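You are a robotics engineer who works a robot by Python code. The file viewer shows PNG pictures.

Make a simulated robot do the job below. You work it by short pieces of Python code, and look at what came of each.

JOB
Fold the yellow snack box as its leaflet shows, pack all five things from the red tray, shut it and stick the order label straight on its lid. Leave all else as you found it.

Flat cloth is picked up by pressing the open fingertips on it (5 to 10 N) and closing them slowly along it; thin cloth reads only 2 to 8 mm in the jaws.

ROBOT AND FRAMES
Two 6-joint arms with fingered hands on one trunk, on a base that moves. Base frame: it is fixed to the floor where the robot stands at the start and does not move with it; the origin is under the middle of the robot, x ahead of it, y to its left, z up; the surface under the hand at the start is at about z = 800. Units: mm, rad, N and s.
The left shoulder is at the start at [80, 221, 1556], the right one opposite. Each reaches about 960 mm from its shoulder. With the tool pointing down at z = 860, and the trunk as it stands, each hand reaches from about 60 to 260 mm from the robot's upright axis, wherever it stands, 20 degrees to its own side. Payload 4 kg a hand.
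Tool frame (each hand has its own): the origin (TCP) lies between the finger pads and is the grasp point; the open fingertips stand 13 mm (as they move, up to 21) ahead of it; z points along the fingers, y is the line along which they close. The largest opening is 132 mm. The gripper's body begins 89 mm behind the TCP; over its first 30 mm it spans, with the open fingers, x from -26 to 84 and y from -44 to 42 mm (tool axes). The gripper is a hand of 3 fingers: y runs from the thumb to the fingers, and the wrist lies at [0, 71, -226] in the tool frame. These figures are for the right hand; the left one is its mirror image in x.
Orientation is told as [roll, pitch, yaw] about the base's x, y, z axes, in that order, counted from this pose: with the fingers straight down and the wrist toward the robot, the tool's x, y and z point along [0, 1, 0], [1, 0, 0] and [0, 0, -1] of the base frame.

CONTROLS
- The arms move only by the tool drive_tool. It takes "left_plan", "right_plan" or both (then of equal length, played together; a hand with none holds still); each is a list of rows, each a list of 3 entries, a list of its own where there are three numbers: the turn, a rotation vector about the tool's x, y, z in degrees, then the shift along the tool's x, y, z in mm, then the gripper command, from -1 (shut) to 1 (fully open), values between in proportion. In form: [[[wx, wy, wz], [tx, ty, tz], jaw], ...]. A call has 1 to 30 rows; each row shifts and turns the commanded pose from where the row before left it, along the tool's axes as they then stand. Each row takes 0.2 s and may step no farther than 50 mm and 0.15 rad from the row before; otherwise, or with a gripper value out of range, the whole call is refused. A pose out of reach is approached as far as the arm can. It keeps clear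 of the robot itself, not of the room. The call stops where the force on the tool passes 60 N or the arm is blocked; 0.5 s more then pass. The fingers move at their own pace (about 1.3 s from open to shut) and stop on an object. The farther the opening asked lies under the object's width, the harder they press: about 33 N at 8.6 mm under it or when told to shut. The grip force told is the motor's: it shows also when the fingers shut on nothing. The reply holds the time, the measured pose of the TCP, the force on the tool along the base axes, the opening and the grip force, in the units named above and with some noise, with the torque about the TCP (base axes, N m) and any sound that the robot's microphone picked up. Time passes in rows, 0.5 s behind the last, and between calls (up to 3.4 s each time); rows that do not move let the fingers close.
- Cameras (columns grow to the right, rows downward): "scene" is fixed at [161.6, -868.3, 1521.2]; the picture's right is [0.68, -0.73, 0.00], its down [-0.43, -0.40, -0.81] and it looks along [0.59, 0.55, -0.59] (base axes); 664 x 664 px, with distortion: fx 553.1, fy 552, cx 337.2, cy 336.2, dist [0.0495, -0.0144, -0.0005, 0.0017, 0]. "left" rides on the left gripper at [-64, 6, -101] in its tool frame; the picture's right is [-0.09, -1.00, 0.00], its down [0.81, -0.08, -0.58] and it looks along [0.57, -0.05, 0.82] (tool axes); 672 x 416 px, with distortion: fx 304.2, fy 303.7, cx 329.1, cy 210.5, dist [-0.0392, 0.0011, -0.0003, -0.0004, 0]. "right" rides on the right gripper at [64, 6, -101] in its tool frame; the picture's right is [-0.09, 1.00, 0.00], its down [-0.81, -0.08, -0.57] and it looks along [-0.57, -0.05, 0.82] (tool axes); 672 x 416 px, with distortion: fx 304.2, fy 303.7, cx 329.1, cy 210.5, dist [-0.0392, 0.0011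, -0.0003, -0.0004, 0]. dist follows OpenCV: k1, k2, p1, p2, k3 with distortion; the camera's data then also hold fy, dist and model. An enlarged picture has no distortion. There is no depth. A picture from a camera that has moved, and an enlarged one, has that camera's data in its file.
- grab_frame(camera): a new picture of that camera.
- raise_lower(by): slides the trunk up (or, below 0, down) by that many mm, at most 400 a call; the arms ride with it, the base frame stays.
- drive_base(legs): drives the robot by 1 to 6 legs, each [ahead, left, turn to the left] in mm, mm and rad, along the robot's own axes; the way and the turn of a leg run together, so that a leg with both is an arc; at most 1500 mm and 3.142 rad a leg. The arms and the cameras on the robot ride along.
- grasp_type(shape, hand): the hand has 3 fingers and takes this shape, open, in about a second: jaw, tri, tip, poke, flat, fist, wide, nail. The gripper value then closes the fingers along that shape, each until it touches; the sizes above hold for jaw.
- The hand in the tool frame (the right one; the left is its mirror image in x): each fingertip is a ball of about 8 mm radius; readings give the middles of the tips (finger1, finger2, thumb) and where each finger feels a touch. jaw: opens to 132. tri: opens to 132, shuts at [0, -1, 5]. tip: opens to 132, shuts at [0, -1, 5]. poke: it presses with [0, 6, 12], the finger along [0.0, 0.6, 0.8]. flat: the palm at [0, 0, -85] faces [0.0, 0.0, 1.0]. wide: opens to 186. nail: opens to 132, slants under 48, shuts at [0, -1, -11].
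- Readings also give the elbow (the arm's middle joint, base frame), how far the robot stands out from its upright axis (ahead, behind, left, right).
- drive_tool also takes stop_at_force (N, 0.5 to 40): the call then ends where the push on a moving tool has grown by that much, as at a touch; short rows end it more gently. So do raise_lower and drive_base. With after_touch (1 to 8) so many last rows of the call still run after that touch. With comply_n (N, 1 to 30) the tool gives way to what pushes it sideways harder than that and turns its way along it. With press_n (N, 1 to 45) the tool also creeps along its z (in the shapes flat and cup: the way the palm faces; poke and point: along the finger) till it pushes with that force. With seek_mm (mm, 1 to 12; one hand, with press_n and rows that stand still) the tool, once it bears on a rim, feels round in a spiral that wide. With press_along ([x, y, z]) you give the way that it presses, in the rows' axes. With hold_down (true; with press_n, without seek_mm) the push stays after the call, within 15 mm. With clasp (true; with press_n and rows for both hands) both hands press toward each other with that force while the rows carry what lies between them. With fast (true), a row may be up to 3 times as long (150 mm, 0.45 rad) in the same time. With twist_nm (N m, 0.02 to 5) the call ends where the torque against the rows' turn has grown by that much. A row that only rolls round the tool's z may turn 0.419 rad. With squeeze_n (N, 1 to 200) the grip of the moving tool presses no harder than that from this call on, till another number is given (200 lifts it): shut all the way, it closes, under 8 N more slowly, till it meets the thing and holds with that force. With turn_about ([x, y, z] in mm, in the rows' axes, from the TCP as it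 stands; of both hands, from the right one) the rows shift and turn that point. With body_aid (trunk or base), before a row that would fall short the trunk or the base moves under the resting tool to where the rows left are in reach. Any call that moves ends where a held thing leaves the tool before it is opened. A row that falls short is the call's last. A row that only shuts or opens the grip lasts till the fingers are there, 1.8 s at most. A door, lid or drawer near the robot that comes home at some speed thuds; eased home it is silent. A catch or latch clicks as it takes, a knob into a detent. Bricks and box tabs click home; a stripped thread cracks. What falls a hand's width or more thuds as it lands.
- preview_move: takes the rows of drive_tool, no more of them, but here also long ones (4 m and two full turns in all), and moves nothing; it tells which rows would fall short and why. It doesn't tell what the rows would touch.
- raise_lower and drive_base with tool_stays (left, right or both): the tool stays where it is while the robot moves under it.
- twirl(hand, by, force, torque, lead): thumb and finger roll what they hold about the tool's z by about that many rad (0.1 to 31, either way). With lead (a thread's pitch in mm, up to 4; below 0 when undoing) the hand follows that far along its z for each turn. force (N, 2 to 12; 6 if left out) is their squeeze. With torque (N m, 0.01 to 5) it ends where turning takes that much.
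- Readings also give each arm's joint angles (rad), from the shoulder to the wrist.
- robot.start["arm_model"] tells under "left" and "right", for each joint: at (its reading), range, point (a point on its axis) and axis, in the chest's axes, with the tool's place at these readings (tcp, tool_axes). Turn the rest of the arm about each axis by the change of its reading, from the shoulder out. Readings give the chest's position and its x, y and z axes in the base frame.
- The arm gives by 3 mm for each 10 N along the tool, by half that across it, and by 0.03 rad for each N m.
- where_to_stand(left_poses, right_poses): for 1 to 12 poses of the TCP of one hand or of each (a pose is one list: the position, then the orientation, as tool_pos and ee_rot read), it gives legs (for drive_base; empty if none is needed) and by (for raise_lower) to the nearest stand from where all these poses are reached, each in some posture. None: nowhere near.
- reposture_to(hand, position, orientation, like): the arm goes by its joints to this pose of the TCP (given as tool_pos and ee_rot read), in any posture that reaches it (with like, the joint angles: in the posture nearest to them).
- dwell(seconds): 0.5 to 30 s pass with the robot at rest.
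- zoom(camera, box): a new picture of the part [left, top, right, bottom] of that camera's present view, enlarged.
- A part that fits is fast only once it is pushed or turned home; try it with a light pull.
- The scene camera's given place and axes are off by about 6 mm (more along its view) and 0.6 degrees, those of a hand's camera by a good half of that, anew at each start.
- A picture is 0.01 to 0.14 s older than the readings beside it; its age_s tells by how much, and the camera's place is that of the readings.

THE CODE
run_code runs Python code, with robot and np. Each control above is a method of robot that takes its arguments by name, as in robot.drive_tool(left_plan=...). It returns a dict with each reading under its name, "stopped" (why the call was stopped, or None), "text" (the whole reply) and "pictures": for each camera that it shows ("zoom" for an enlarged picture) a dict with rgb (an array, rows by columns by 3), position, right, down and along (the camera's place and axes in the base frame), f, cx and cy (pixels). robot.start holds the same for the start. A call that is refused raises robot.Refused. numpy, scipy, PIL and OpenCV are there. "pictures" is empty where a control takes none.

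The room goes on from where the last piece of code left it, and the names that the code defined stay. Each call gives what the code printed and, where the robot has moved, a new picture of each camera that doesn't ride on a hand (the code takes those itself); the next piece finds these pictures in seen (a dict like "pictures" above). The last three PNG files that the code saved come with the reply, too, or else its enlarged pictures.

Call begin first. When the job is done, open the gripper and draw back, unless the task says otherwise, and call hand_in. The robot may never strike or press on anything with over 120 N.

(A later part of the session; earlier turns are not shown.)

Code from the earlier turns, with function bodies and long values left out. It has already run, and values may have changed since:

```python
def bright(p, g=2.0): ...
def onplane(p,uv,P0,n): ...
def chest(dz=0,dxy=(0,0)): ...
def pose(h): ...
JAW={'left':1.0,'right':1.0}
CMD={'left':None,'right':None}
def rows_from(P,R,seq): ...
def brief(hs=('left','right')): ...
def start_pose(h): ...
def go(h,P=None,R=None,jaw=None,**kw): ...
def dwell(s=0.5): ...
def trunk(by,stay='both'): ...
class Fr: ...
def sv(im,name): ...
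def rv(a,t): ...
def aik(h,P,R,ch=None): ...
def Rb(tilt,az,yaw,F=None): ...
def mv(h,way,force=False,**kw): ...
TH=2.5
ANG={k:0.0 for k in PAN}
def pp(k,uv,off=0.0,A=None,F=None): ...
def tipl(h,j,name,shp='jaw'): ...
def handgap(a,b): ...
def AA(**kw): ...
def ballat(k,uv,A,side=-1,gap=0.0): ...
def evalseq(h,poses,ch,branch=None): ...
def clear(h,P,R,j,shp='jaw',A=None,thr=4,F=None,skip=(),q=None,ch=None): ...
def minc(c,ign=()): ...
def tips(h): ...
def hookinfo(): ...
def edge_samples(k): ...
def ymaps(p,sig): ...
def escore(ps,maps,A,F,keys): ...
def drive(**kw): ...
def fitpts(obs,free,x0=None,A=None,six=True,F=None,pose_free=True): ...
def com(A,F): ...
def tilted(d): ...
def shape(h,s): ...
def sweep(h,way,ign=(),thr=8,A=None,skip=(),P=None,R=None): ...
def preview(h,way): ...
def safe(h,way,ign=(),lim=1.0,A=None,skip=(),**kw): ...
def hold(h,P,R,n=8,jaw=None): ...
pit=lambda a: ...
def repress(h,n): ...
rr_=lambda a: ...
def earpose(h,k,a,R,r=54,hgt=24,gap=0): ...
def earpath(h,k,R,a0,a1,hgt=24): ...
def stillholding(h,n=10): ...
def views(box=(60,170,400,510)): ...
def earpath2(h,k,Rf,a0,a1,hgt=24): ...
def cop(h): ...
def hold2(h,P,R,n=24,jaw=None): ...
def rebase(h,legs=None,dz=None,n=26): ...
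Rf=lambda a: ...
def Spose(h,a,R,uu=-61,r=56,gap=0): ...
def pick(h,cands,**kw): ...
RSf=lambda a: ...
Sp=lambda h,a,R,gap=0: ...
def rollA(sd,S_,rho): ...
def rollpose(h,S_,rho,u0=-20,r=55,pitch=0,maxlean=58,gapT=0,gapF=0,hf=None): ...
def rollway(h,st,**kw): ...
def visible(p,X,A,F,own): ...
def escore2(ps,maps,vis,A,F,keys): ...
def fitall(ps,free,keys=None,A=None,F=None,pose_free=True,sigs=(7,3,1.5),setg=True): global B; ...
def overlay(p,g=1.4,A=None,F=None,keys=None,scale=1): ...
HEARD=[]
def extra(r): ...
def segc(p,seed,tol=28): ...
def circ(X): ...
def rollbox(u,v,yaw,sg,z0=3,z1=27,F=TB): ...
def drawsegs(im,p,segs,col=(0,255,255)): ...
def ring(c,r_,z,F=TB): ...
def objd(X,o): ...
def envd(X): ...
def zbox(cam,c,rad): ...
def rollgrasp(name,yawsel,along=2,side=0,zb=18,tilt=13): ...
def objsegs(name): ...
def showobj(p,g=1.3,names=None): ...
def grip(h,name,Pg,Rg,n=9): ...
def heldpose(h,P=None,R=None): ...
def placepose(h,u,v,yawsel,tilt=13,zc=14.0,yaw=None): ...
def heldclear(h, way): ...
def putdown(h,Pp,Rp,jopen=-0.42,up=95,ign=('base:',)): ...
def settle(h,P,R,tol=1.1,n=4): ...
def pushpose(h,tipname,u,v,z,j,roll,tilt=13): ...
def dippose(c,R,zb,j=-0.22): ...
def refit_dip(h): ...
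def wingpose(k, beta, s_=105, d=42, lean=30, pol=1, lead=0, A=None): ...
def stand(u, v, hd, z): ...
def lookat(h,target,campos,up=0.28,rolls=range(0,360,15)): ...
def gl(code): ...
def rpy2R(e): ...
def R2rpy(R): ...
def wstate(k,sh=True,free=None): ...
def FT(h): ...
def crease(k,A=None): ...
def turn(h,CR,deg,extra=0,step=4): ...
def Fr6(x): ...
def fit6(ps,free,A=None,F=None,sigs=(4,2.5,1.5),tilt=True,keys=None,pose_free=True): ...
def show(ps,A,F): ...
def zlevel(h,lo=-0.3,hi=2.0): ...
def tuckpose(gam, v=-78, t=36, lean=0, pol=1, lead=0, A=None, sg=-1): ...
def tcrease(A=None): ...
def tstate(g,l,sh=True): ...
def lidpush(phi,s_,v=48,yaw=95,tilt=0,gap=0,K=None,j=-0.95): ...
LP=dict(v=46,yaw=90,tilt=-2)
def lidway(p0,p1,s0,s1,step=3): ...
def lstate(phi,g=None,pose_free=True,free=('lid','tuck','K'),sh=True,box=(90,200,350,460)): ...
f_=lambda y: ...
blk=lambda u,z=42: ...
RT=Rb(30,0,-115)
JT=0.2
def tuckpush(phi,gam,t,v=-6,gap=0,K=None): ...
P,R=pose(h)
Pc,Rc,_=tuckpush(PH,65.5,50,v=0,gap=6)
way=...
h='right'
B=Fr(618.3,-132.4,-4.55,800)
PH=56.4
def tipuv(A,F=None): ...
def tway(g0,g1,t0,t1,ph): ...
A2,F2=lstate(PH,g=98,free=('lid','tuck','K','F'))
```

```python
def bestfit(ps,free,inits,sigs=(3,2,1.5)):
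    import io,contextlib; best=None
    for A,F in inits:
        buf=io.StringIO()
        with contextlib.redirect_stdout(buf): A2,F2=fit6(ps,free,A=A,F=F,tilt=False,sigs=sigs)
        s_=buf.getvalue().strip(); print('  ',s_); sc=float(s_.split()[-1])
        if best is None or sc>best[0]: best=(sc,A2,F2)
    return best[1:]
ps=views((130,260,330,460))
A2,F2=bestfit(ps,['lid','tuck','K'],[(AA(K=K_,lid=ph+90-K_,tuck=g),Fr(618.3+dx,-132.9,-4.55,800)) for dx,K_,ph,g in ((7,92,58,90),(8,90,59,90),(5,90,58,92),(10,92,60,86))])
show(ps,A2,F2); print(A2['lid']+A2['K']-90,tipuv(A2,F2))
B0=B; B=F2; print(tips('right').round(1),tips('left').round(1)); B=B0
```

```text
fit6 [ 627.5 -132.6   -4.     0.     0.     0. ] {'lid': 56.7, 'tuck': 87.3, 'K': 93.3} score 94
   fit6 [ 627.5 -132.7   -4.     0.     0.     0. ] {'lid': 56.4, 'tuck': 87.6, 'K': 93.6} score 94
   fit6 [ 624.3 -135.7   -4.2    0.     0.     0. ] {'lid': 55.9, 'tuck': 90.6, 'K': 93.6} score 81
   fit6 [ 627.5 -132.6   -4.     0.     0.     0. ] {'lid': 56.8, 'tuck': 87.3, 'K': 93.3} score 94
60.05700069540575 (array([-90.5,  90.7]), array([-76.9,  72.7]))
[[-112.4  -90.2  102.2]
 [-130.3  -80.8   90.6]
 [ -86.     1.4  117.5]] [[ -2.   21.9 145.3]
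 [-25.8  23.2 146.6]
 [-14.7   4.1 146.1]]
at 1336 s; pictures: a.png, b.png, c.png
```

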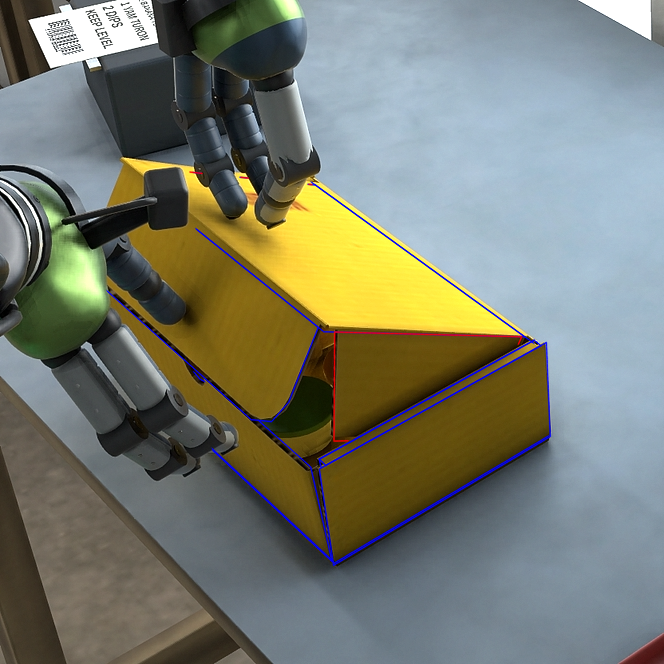

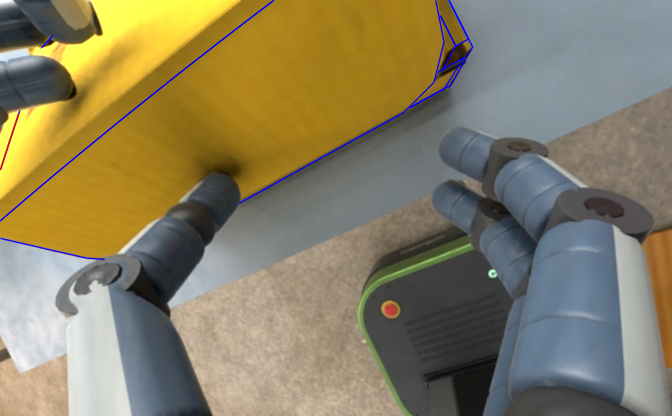

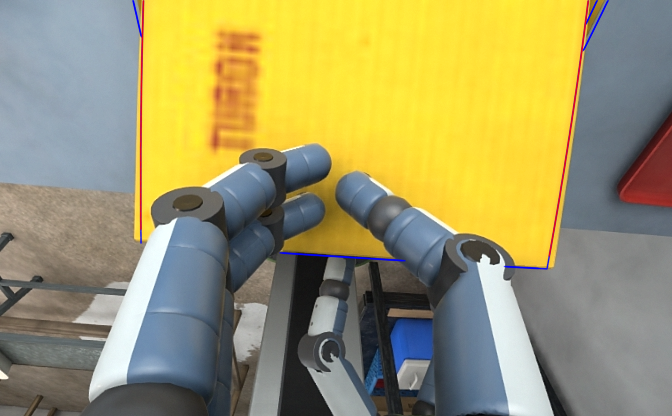

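```python
B=F2; ANG.update(A2); h='right'
def both(s_=0.6):
    r=dwell(s_); return (B.R.T@np.array(r['right_mean force'])).round(1),(B.R.T@np.array(r['left_mean force'])).round(1)
def nudge(h,du,dz,**kw):
    P,R=start_pose(h); go(h,P+B.R@np.array([du,0,dz]),R,step=2,keep=True,quiet=True,**kw)
th=np.radians(148); up=np.array([np.sin(th),-np.cos(th)]); inw=np.array([-np.cos(th),-np.sin(th)]); print(up,inw)
for i in range(3):
    nudge(h,*(up*2)); fr,fl=both(); print('up',fr,fl)
    if fl[2]>2.5: break
for i in range(2):
    nudge(h,*(inw*2.5+up*1.2)); fr,fl=both(); print('in',fr,fl)
ps=views((130,260,330,460)); A2,F2=bestfit(ps,['lid','tuck','K'],[(AA(tuck=94),B),(AA(tuck=92,lid=55),Fr(B.o[0]+2,B.o[1],B.yaw,800))]); show(ps,A2,F2); print(A2['lid']+A2['K']-90,tipuv(A2,F2))
```

```text
[0.53 0.85] [ 0.85 -0.53]
up [-2.8 -0.1  0.4] [ 0.9 -0.3  1.6]
up [-2.5 -0.2  0.6] [ 0.7 -0.1  1. ]
up [-2.3  0.2  0.6] [ 0.5 -0.1  1. ]
in [-2.8 -0.   0.6] [ 0.8 -0.1  1. ]
in [-1.7  0.3  0.6] [ 0.4 -0.4  0.8]
   fit6 [ 634.5 -135.7   -4.8    0.     0.     0. ] {'lid': 55.5, 'tuck': 92.5, 'K': 98.9} score 59
   fit6 [ 634.7 -135.5   -4.8    0.     0.     0. ] {'lid': 56.5, 'tuck': 89.2, 'K': 96.9} score 59
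64.44600983254668 (array([-93.1,  74.9]), array([-76.9,  72.7]))
at 1343 s; pictures: scene, a.png, b.png, c.png
```

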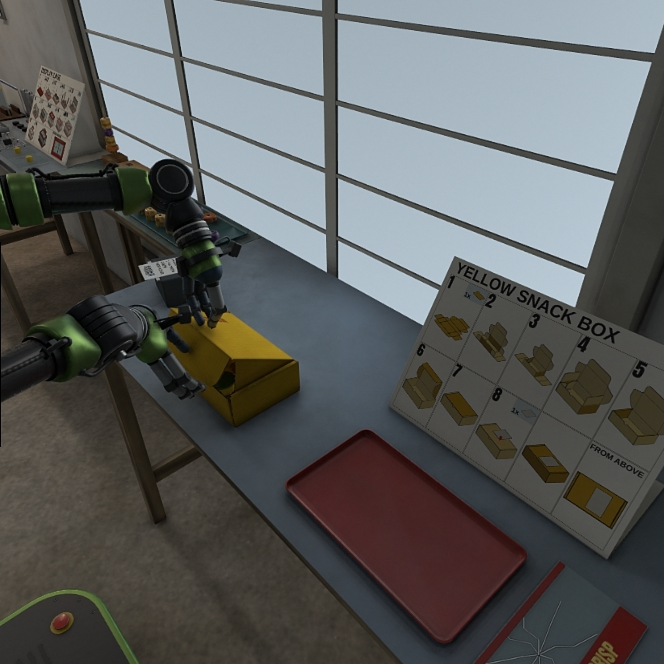

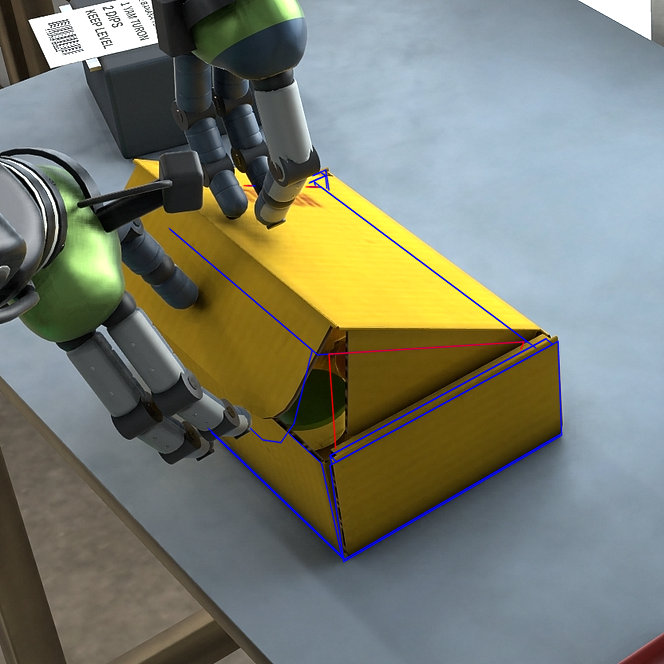

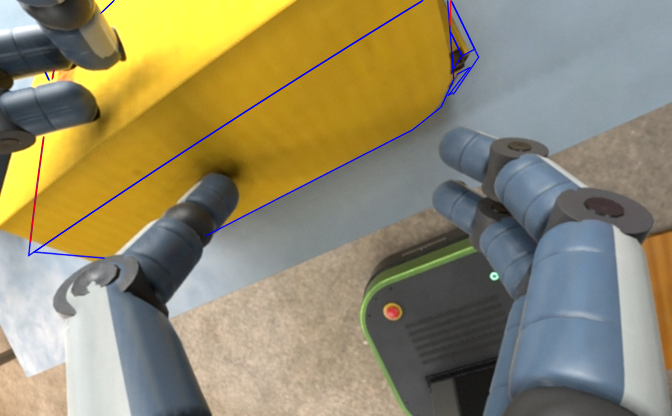

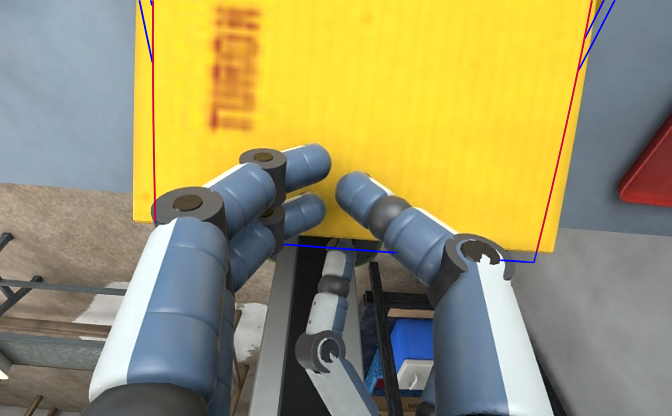

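```python
h='right'; P,R=start_pose(h); CMD[h]=None
go(h,P+B.R@np.array([-22,0,8]),R,step=4,quiet=True); go(h,P+B.R@np.array([-45,0,30]),R,step=10); print(both())
ps=views((130,260,330,460)); A2,F2=bestfit(ps,['lid','tuck','K'],[(AA(K=93,lid=ph-3,tuck=66),Fr(x_,-133.3,-4.3,800)) for x_,ph in ((637,61),(634,60),(640,62))]); show(ps,A2,F2); print(A2['lid']+A2['K']-90,tipuv(A2,F2))
B0=B; B=F2; print(tips('left').round(1)); B=B0
```

```text
R [ 484.5 -163.8  944. ] [  27.5   12.2 -116.9] F [-0.7  0.5 -0.4] w 80.6 g 0.1 q [-0.48 -0.31  0.    1.75  0.5  -0.49  1.98]
(array([-0.1,  0. ,  0.1]), array([ 0.1, -0.2,  0.8]))
   fit6 [ 638.3 -132.7   -4.8    0.     0.     0. ] {'lid': 58.8, 'tuck': 66.0, 'K': 92.2} score 127
   fit6 [ 638.2 -132.8   -4.8    0.     0.     0. ] {'lid': 58.8, 'tuck': 66.0, 'K': 92.2} score 127
   fit6 [ 638.3 -132.7   -4.8    0.     0.     0. ] {'lid': 58.7, 'tuck': 66.1, 'K': 92.3} score 127
60.98702870158337 (array([-106.8,  104.6]), array([-76.9,  72.7]))
[[-13.1  21.1 145.3]
 [-37.9  22.8 145.2]
 [-25.6   3.  146.3]]
at 1347 s; pictures: scene, a.png, b.png, c.png
```

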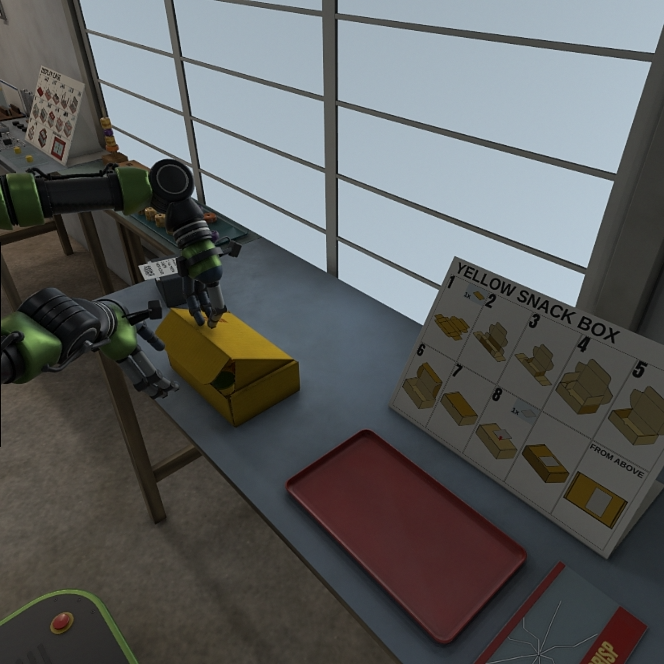

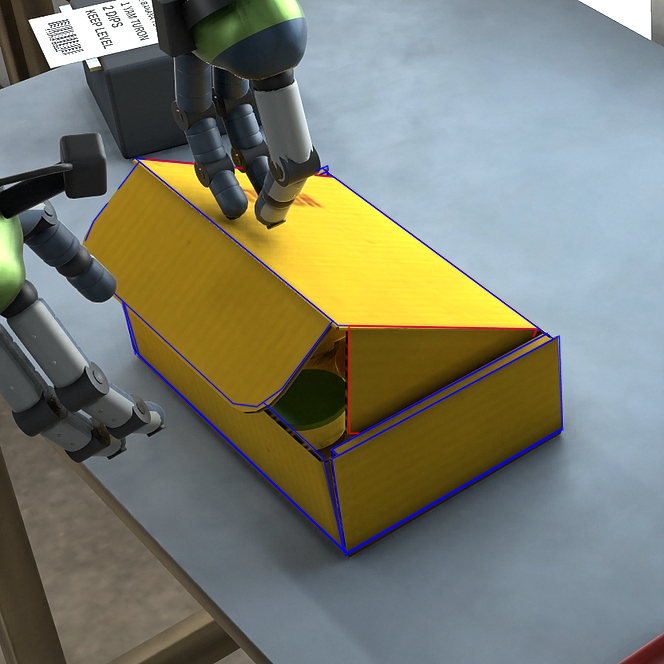

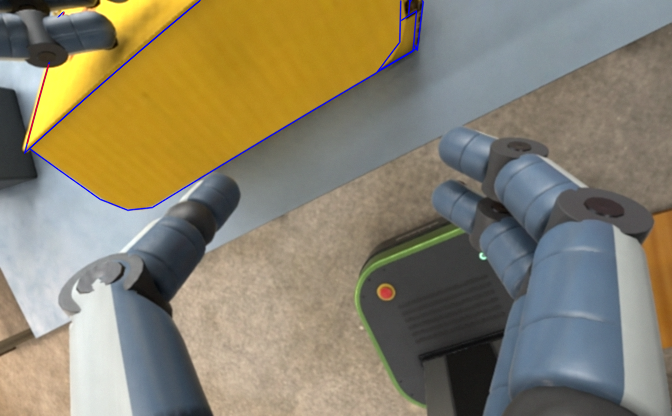

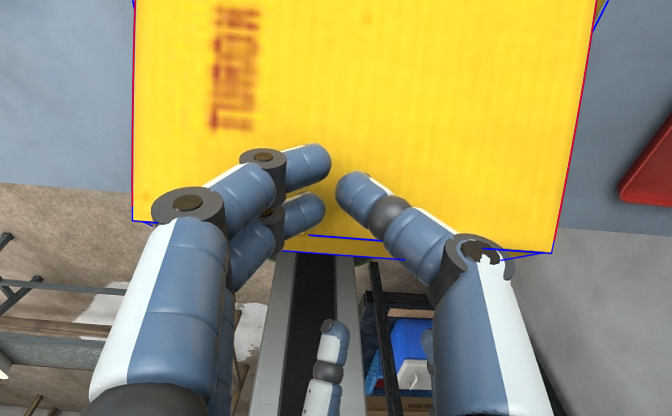

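```python
B=F2; ANG.update(A2); CMD['left']=None
LP['v']=14
for dz in (0,-60,-100):
    ch=chest(dz); print(dz,np.round(evalseq('left',[lidpush(61,131,**LP)[:2],lidpush(56,40,**LP)[:2],lidpush(90,40,**LP)[:2],lidpush(90,120,**LP)[:2]],ch,'A')[0],2),np.round(evalseq('right',[pose('right'),tuckpush(56,66,50)[:2],tuckpush(70,103,43)[:2]],ch,'A')[:2],2))
trunk(-80); brief()
h='left'; way=[lidpush(61-4*i/10,131-88*i/10,gap=0.5,**LP)[:2] for i in range(1,11)]
print(preview(h,way)); mv(h,way,step=5,stop_at_force=8,keep=True,quiet=True); print(both())
ps=views((130,260,330,460)); A2,F2=bestfit(ps,['lid','tuck','K'],[(AA(K=92.5,lid=ph-2.5),B) for ph in (57,53)]); show(ps,A2,F2); print(A2['lid']+A2['K']-90,tipuv(A2,F2))
```

```text
0 -9 [0.84 0.12]
-60 0.22 [0.64 0.08]
-100 0.43 [0.52 0.07]
chest [45.0, -90.0, 1500.0]
  L [ 614.3 -117.2  951.2] [ 2.1  0.  85.6] F [-0.7  0.   0.8] w 2.0 g 0.1 q [-0.26  0.37  0.    1.36  0.68 -1.55  1.89]
  R [ 484.1 -163.6  944.2] [  27.5   12.2 -116.9] F [-0.3 -0.1 -0.8] w 80.6 g 0.0 q [-0.48 -0.34  0.    2.    0.36 -0.7   2.15]
ok
(array([-0.1, -0.5,  0.1]), array([-0.2, -0.3,  2.7]))
   fit6 [ 637.2 -132.7   -4.9    0.     0.     0. ] {'lid': 58.5, 'tuck': 65.3, 'K': 91.6} score 127
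   fit6 [ 637.2 -132.5   -4.9    0.     0.     0. ] {'lid': 58.6, 'tuck': 65.3, 'K': 91.5} score 127
60.12952484123747 (array([-106.,  108.]), array([-76.9,  72.7]))
at 1354 s; pictures: scene, a.png, b.png, c.png
```

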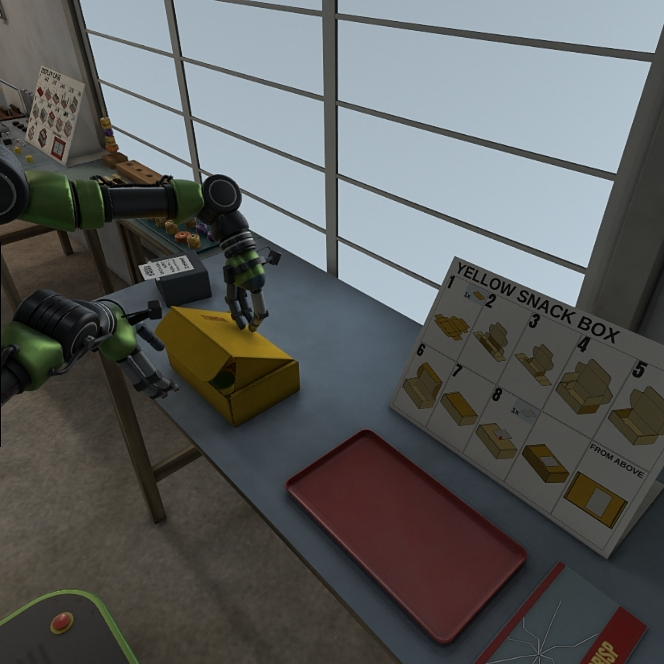

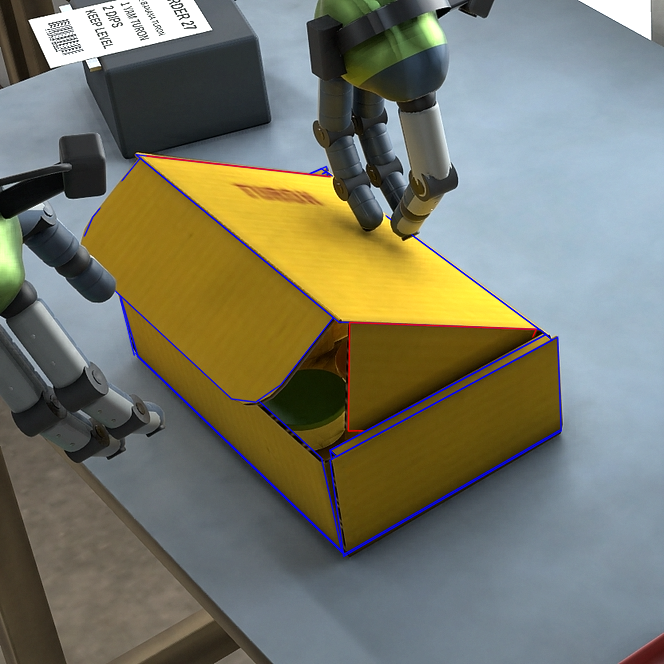

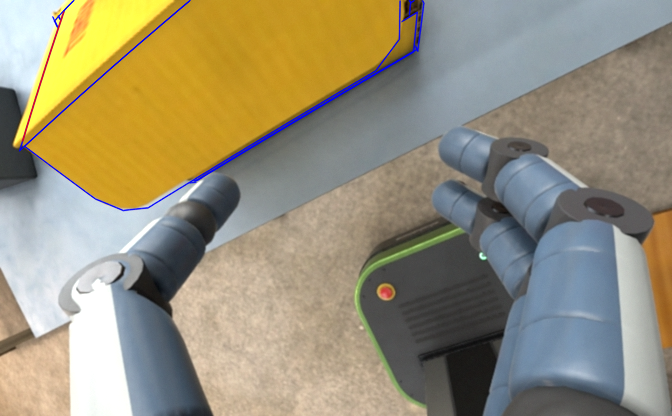

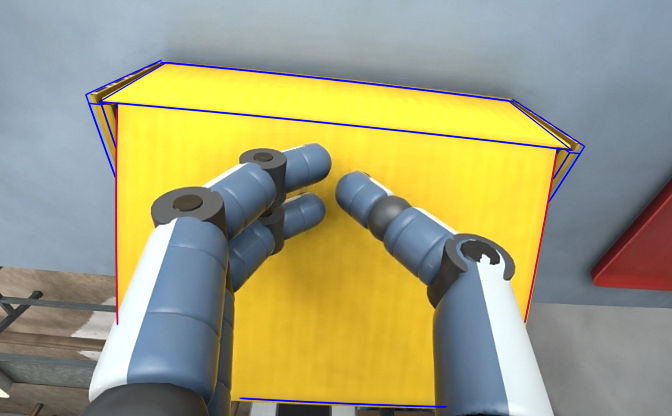

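```python
B=F2; ANG.update(A2)
nudge('left',-1.3,2.3); print(both())
ps=views((130,260,330,460)); A2,F2=bestfit(ps,['lid','tuck','K'],[(AA(lid=55.5),B)]); B=F2; ANG.update(A2); PH=A2['lid']+A2['K']-90; print(PH)
h='right'; Pc,Rc,_=tuckpush(PH,65.5,56,v=2,gap=5)
safe(h,[(Pc+B.R@np.array([-10,0,10]),Rc,JT),(Pc,Rc,JT)],step=15); settle(h,Pc,Rc)
def tway(g0,g1,t0,t1,ph): 
    n=int(np.ceil(abs(g1-g0)/2.5)); return [tuckpush(ph,g0+(g1-g0)*i/n,t0+(t1-t0)*i/n,v=2)[:2] for i in range(1,n+1)]
mv(h,[tuckpush(PH,66,56,v=2)[:2]]+tway(66,80,56,52,PH),step=4,stop_at_force=8,keep=True,quiet=True); print(both())
mv(h,tway(80,90,52,48,PH),step=4,stop_at_force=8,keep=True,quiet=True); print(both())
ps=views((130,260,330,460)); A2,F2=bestfit(ps,['lid','tuck','K'],[(AA(tuck=88),B),(AA(tuck=84),Fr(B.o[0]+3,B.o[1],B.yaw,800))]); show(ps,A2,F2); print(A2['lid']+A2['K']-90,tipuv(A2,F2))
```

```text
(array([-0.2, -0.1,  0.2]), array([1.6, 0.3, 2. ]))
   fit6 [ 636.6 -132.4   -4.7    0.     0.     0. ] {'lid': 57.9, 'tuck': 65.3, 'K': 91.8} score 119
59.78514739145564
  R [ 508.3 -165.4  918.6] [  27.5   12.2 -116.9] F [ 0.3 -0.7 -0.9] w 80.6 g 0.0 q [-0.45 -0.28  0.    1.87  0.44 -0.65  2.06]
settled [ 0.3  0.2 -0.1]
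(array([-2.2, -0.1,  0.7]), array([0.7, 0.1, 0.5]))
(array([-3.2, -0.7,  0.4]), array([1.3, 0.2, 1.5]))
   fit6 [ 636.2 -132.9   -4.7    0.     0.     0. ] {'lid': 61.6, 'tuck': 86.8, 'K': 90.4} score 107
   fit6 [ 636.2 -133.1   -4.7    0.     0.     0. ] {'lid': 61.7, 'tuck': 86.7, 'K': 90.4} score 107
62.03851945891125 (array([-87.8,  85.5]), array([-76.9,  72.7]))
at 1365 s; pictures: scene, a.png, b.png, c.png
```

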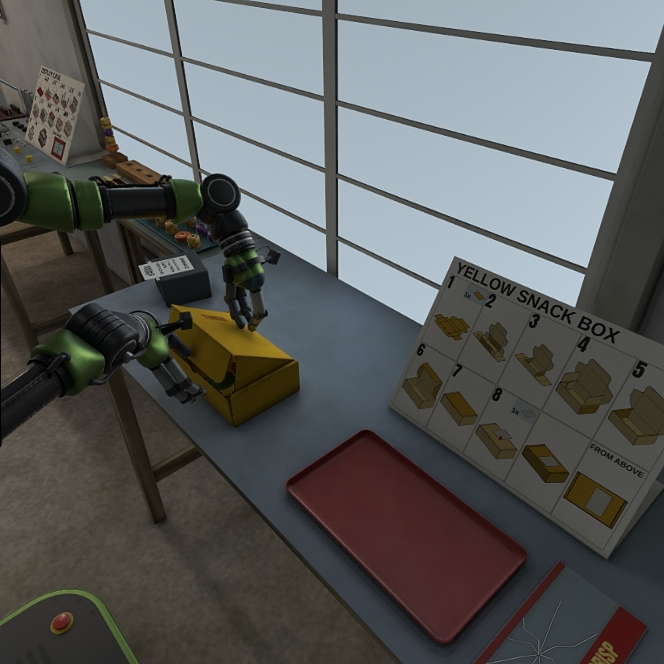

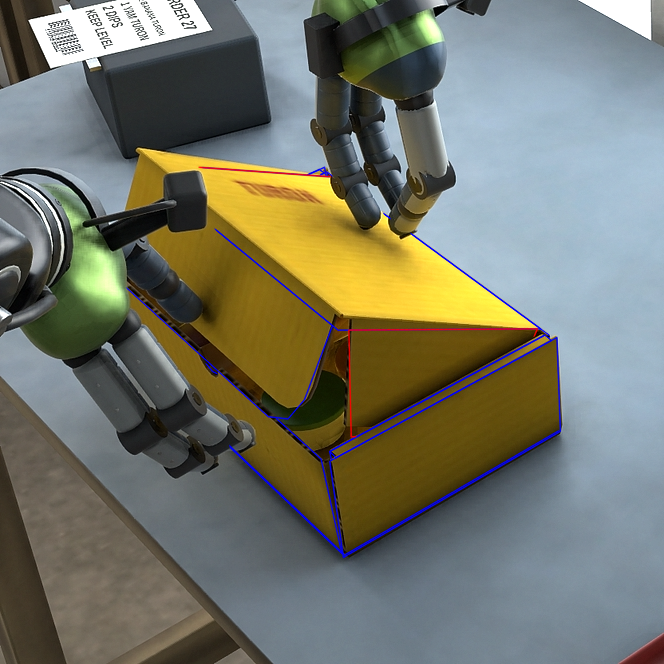

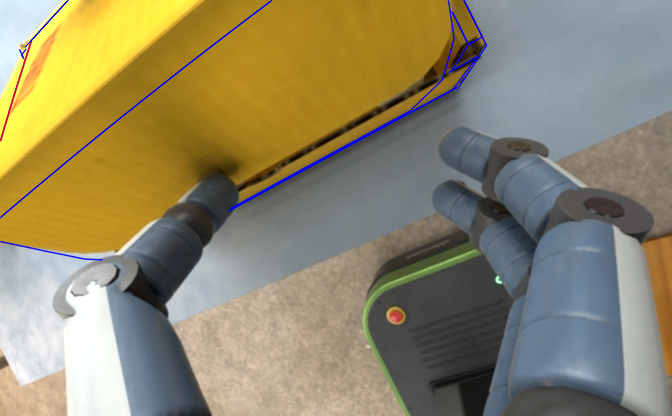

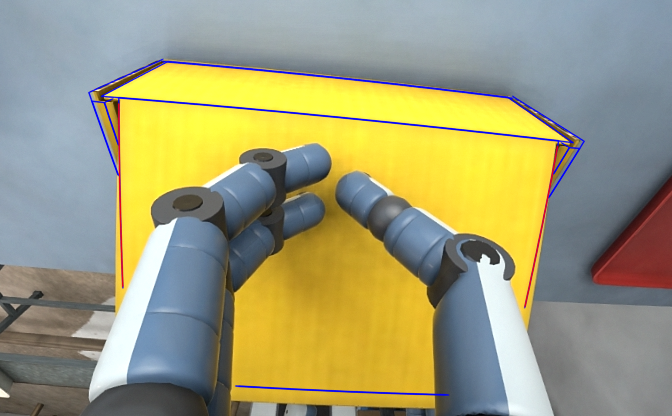

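```python
def lidfit(ps,phs,gs,K_=90.5,F=None):
    import io,contextlib; best=None; F=F or B
    for ph in phs:
        for g in gs:
            buf=io.StringIO()
            with contextlib.redirect_stdout(buf): A2,F2=fit6(ps,['lid','tuck','K'],A=AA(K=K_,lid=ph+90-K_,tuck=g),F=F,tilt=False,sigs=(2,1.3),pose_free=False)
            sc=float(buf.getvalue().split()[-1])
            if best is None or sc>best[0]: best=(sc,A2)
    A2,F2=fit6(ps,['lid','tuck','K','F'],A=best[1],F=F,tilt=False,sigs=(1.5,1.2))
    tp_,wt=tipuv(A2,F2); hg=F2.b(pp('K',[(146.5,0)],0,A2,F2))[0][[0,2]]
    print('phi %.1f'%(A2['lid']+A2['K']-90),'tip',tp_,'wall',wt,'tip radius %.1f room %.1f'%(np.linalg.norm(tp_-hg),hg[0]-wt[0])); return A2,F2
A2,F2=lidfit(ps,(57,58.5,60),(88,92)); show(ps,A2,F2)
```

```text
fit6 [ 636.1 -133.    -4.6    0.     0.     0. ] {'lid': 57.5, 'tuck': 94.5, 'K': 91.6, 'F': 88.2} score 115
phi 59.1 tip [-81.   89.4] wall [-76.   72.8] tip radius 154.9 room 149.0
at 1365 s; pictures: a.png, b.png, c.png
```

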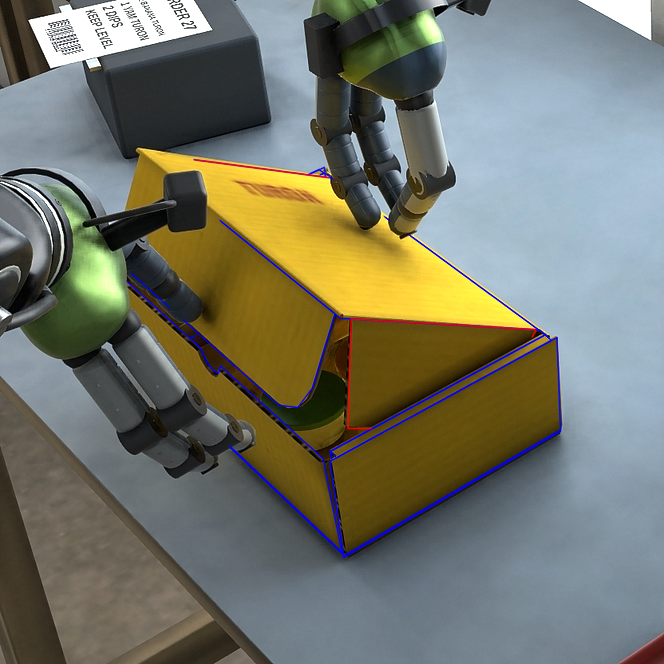

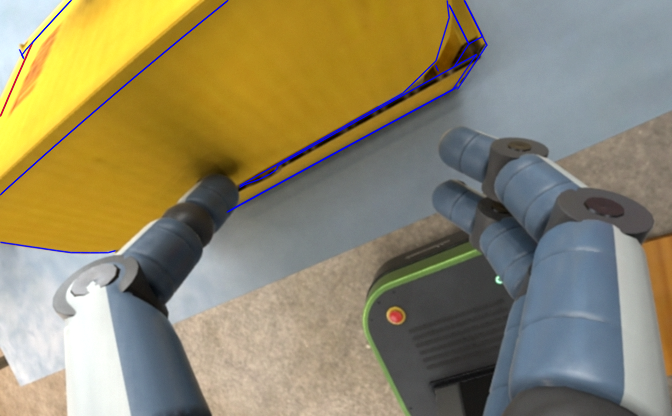

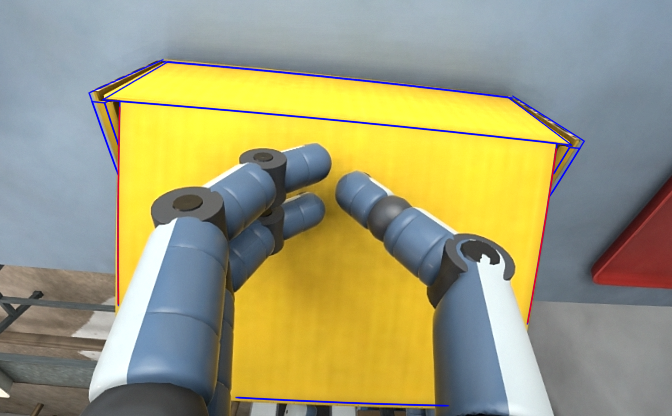

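```python
B=F2; ANG.update(A2)
for i in range(2): nudge('right',3.6,-0.7); print(both())
ps=views((130,260,330,460)); A2,F2=lidfit(ps,(57.5,59,60.5),(99,103)); show(ps,A2,F2)
```

```text
(array([-2.9, -0.5,  0.7]), array([2.2, 0.6, 1.6]))
(array([-3.1,  0.2,  0.4]), array([ 2.5, -0. ,  1.9]))
fit6 [ 636.5 -132.5   -4.8    0.     0.     0. ] {'lid': 58.3, 'tuck': 103.6, 'K': 91.4, 'F': 88.0} score 112
phi 59.6 tip [-71.3  83.9] wall [-76.3  72.7] tip radius 145.0 room 149.6
at 1368 s; pictures: scene, a.png, b.png, c.png
```

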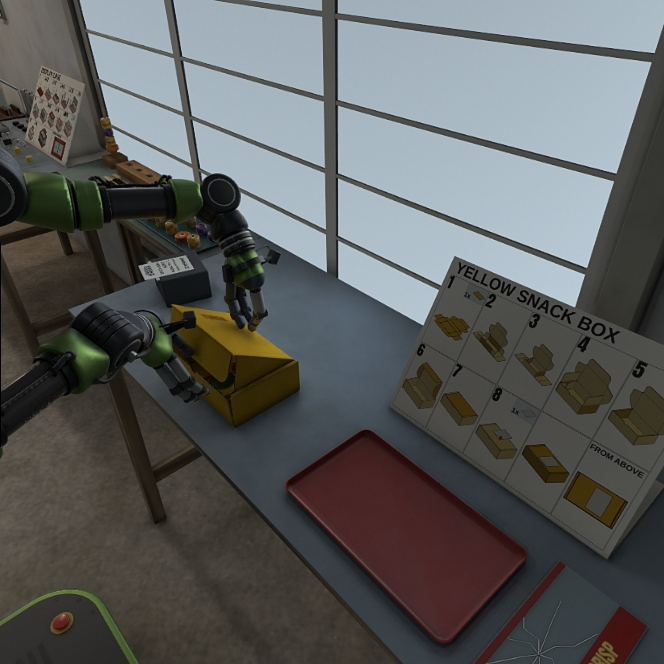

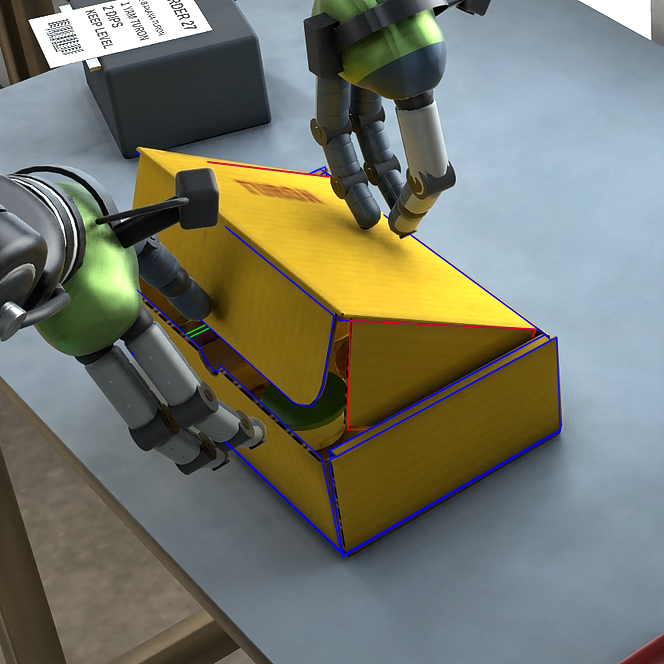

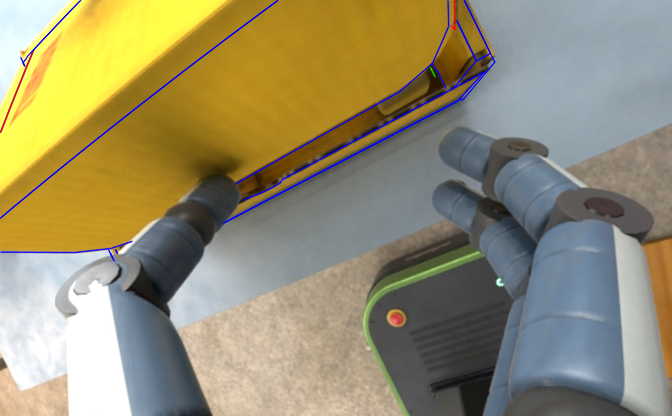

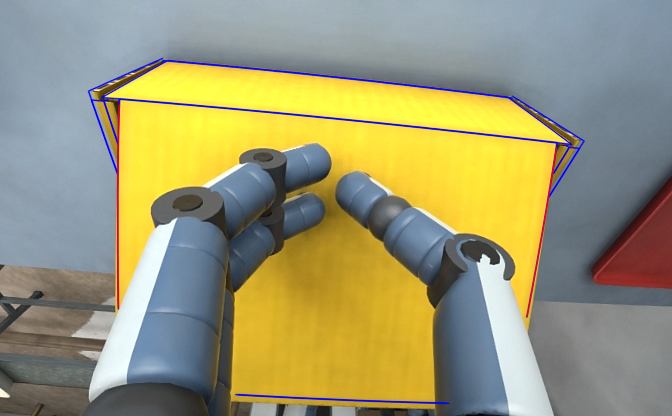

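```python
B=F2; ANG.update(A2)
def follow2(wl,wr,**kw):
    assert len(wl)==len(wr); pl={}
    for h,w in (('left',wl),('right',wr)):
        P,R=start_pose(h); pl[h+'_plan']=rows_from(P,R,[(a[0],a[1],JAW[h] if len(a)<3 or a[2] is None else a[2]) for a in w])
    r=drive(**pl,**kw)
    for h,w in (('left',wl),('right',wr)):
        CMD[h]=None if r['stopped'] else (np.array(w[-1][0]),w[-1][1]); JAW[h]=pl[h+'_plan'][-1][2]
    if r['stopped']: print('  STOP',r['stopped'])
    return r
HG=pp('K',[(146.5,0)],0)[0]; AX=B.R@np.array([0,-1.,0])
def arcpt(h,name,deg,n):
    P,R=start_pose(h); c=P+R@tipl(h,JAW[h],name); return [(P+(HG+rv(AX,np.radians(deg*i/n))@(c-HG))-c,R) for i in range(1,n+1)]
print(tips('right')[2].round(1),tips('left')[1].round(1))
follow2(arcpt('left','f2',4.3,4),arcpt('right','th',3.8,4),stop_at_force=6); print(both())
follow2(arcpt('left','f2',4.3,4),arcpt('right','th',3.8,4),stop_at_force=6); print(both()); print(tips('right')[2].round(1))
ps=views((130,260,330,460)); A2,F2=lidfit(ps,(65.5,67.5,69.5),(102,)); show(ps,A2,F2)
```

```text
[-78.    2.9 108.5] [ 42.5  15.4 104.7]
(array([-2.7,  0.3,  0.8]), array([0.9, 0.3, 1.5]))
(array([-2.8,  0.4, -0. ]), array([ 2.7, -0.2,  2.4]))
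[-80.4   3.5  87.9]
fit6 [ 636.3 -133.2   -4.5    0.     0.     0. ] {'lid': 71.1, 'tuck': 97.8, 'K': 90.7, 'F': 87.9} score 97
phi 71.8 tip [-76.2  54.2] wall [-76.4  72.7] tip radius 151.5 room 150.5
at 1372 s; pictures: scene, a.png, b.png, c.png
```

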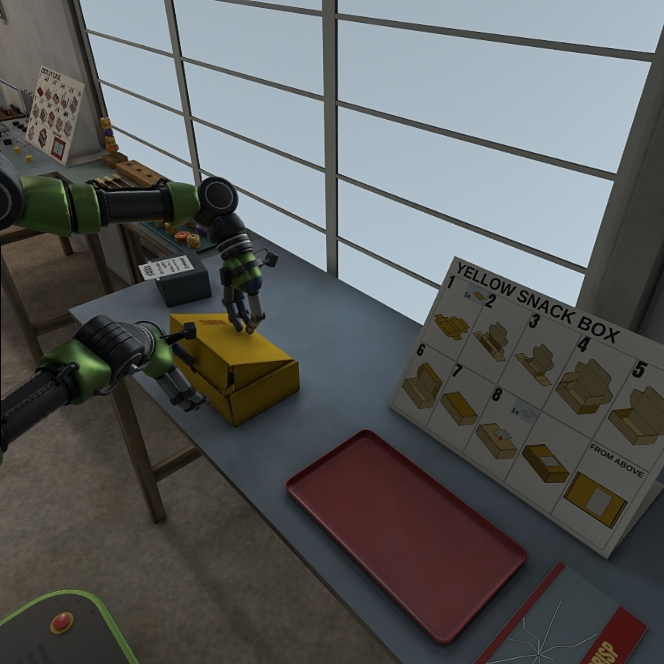

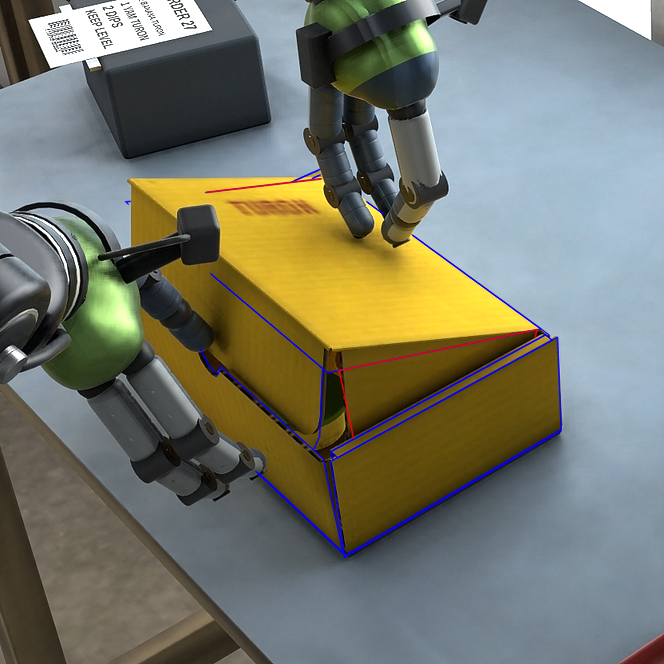

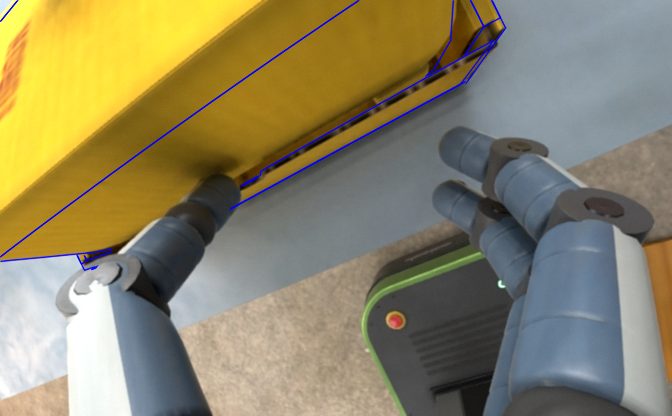

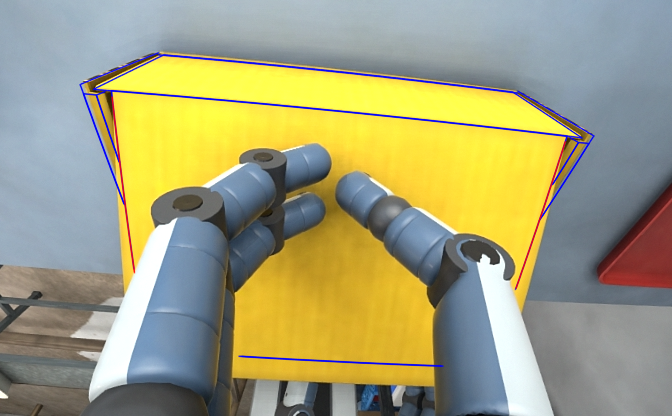

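```python
def cornerphi(p,px):
    X=B.b(onplane(p,[px],B.w([0,-105.5,0]),B.R[:,1]))[0]; hg=B.b(HG); return X.round(1),np.degrees(np.arctan2(hg[0]-X[0],X[2]-hg[2])).round(1)
print(cornerphi(ps[0],(330,350)))
wl=arcpt('left','f2',7,6); P,R=start_pose('right'); wr=[(P+B.R@np.array([-1.5,0,-3])*i/6,R) for i in range(1,7)]
follow2(wl,wr,stop_at_force=7); print(both()); print(tips('right')[2].round(1))
ps=views((130,260,330,460)); 
for p,n in zip(ps,'abc'): sv(bright(p,1.3),n+'.png')
```

```text
(array([ -58.9, -105.5,  129.9]), np.float64(66.6))
(array([-3.,  0., -1.]), array([4.1, 0.3, 4.6]))
[-80.8   2.1  83.4]
at 1374 s; pictures: scene, a.png, b.png, c.png
```

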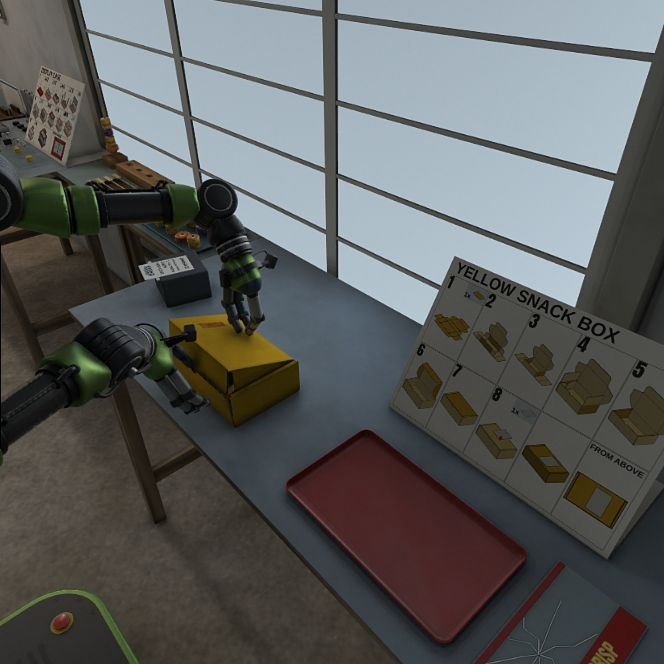

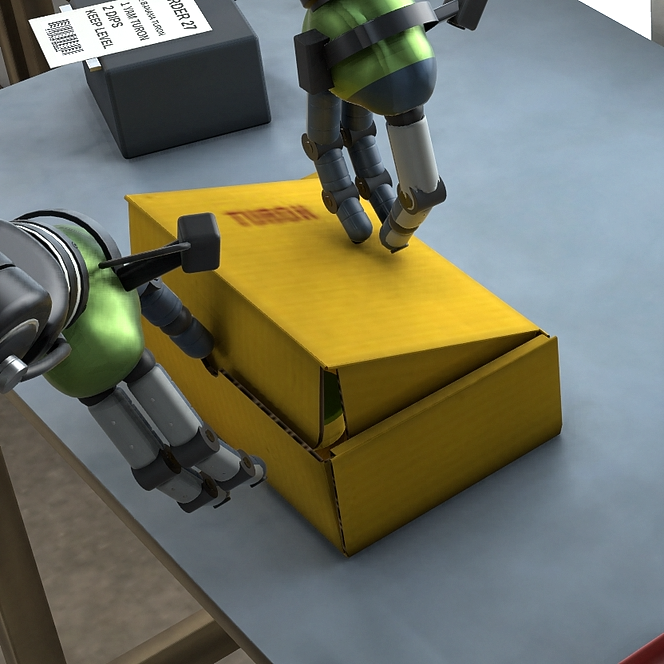

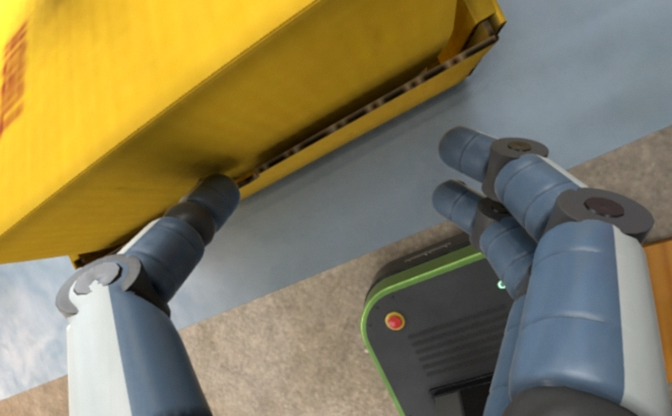

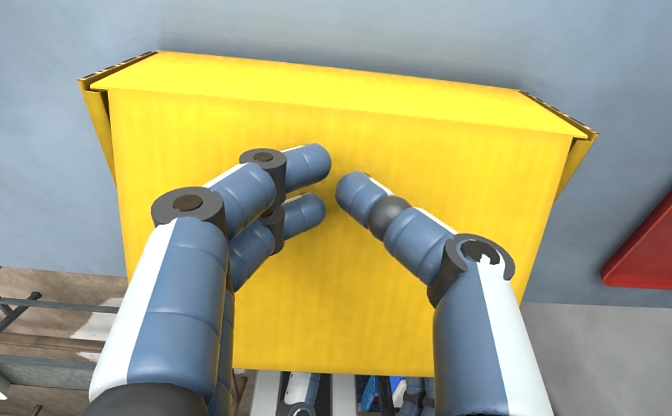

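```python
print(cornerphi(ps[0],(327,366)))
h='right'; P,R=start_pose(h); CMD[h]=None
go(h,P+B.R@np.array([-12,0,3]),R,step=3,quiet=True); print(both()); go(h,P+B.R@np.array([-50,-10,25]),R,step=10,quiet=True)
ANG.update(K=91.5,tuck=97,lid=70.5)
h='left'; t=tips(h); print(t.round(1))
way=[lidpush(73+3*i/8,45+70*i/8,**LP)[:2] for i in range(1,9)]; print(B.b(way[0][0]+way[0][1]@tipl(h,-0.95,'f2')).round(1))
mv(h,way,step=5,stop_at_force=8,keep=True,quiet=True); print(both())
ps=views((130,260,330,460)); 
for p,n in zip(ps,'abc'): sv(bright(p,1.3),n+'.png')
```

```text
(array([ -61.9, -105.5,  121. ]), np.float64(70.3))
(array([-0.1,  0.1, -0.1]), array([ 3.1, -0.4,  4.7]))
[[59.6 13.1 97.1]
 [35.3 14.1 98. ]
 [47.1 -4.9 97.9]]
[24.3 14.  97. ]
(array([ 0.3, -0.1, -0.1]), array([1. , 0.3, 1.7]))
at 1382 s; pictures: scene, a.png, b.png, c.png
```

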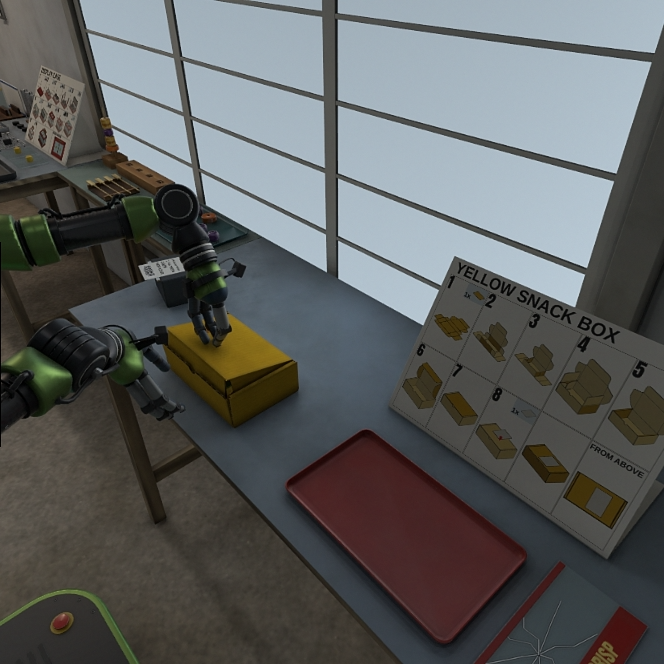

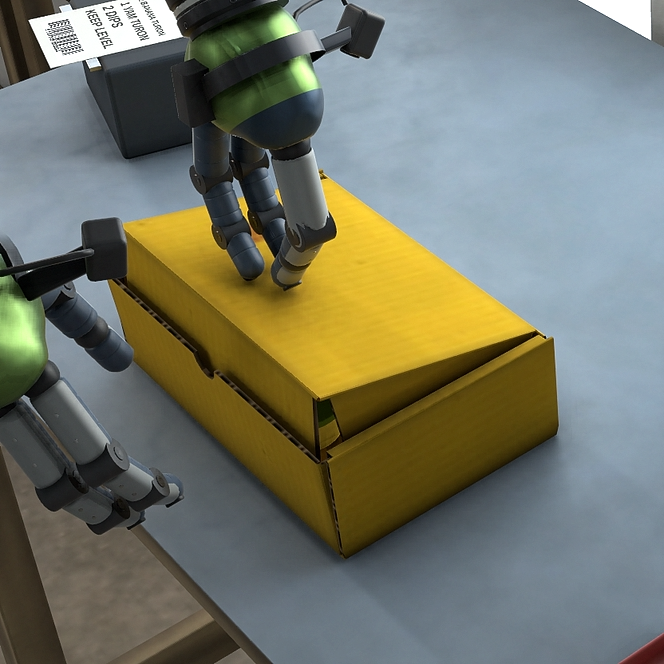

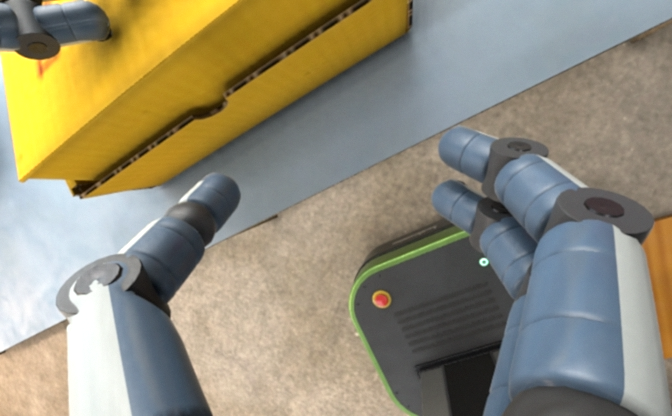

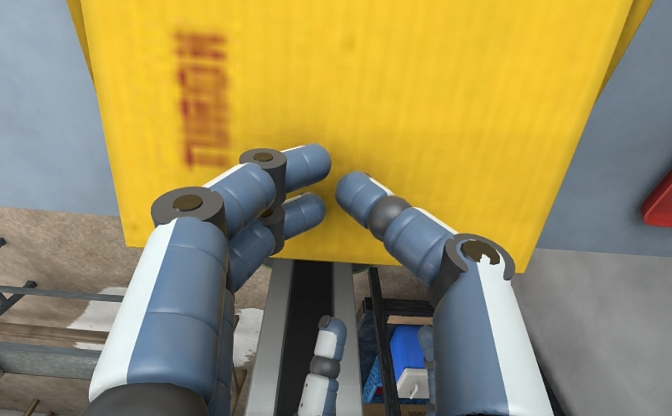

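```python
h='left'; B=Fr(B.o[0]-2,B.o[1],B.yaw,800)
for p0,p1 in ((76,80),(80,83),(83,86),(86,88),(88,90)):
    r=mv(h,lidway(p0,p1,115,115,step=1),stop_at_force=4,keep=True,quiet=True); print(p1,both()[1],tips(h)[:,2].round(1))
    if r['stopped']: break
print(HEARD)
ps=views((130,260,330,460)); 
for p,n in zip(ps,'abc'): sv(bright(p,1.3),n+'.png')
```

```text
STOP stopped in row 3 (left hand): the force on the tool changed by as much as was asked; the commanded pose now lies on the row's line, as far along as the tool got
80 [ 0.6 -0.6  1.1] [108.5 109.2 109.3]
[(774.9, 'heard: click, click'), (779.4, 'heard: click, click')]
at 1384 s; pictures: scene, a.png, b.png, c.png
```

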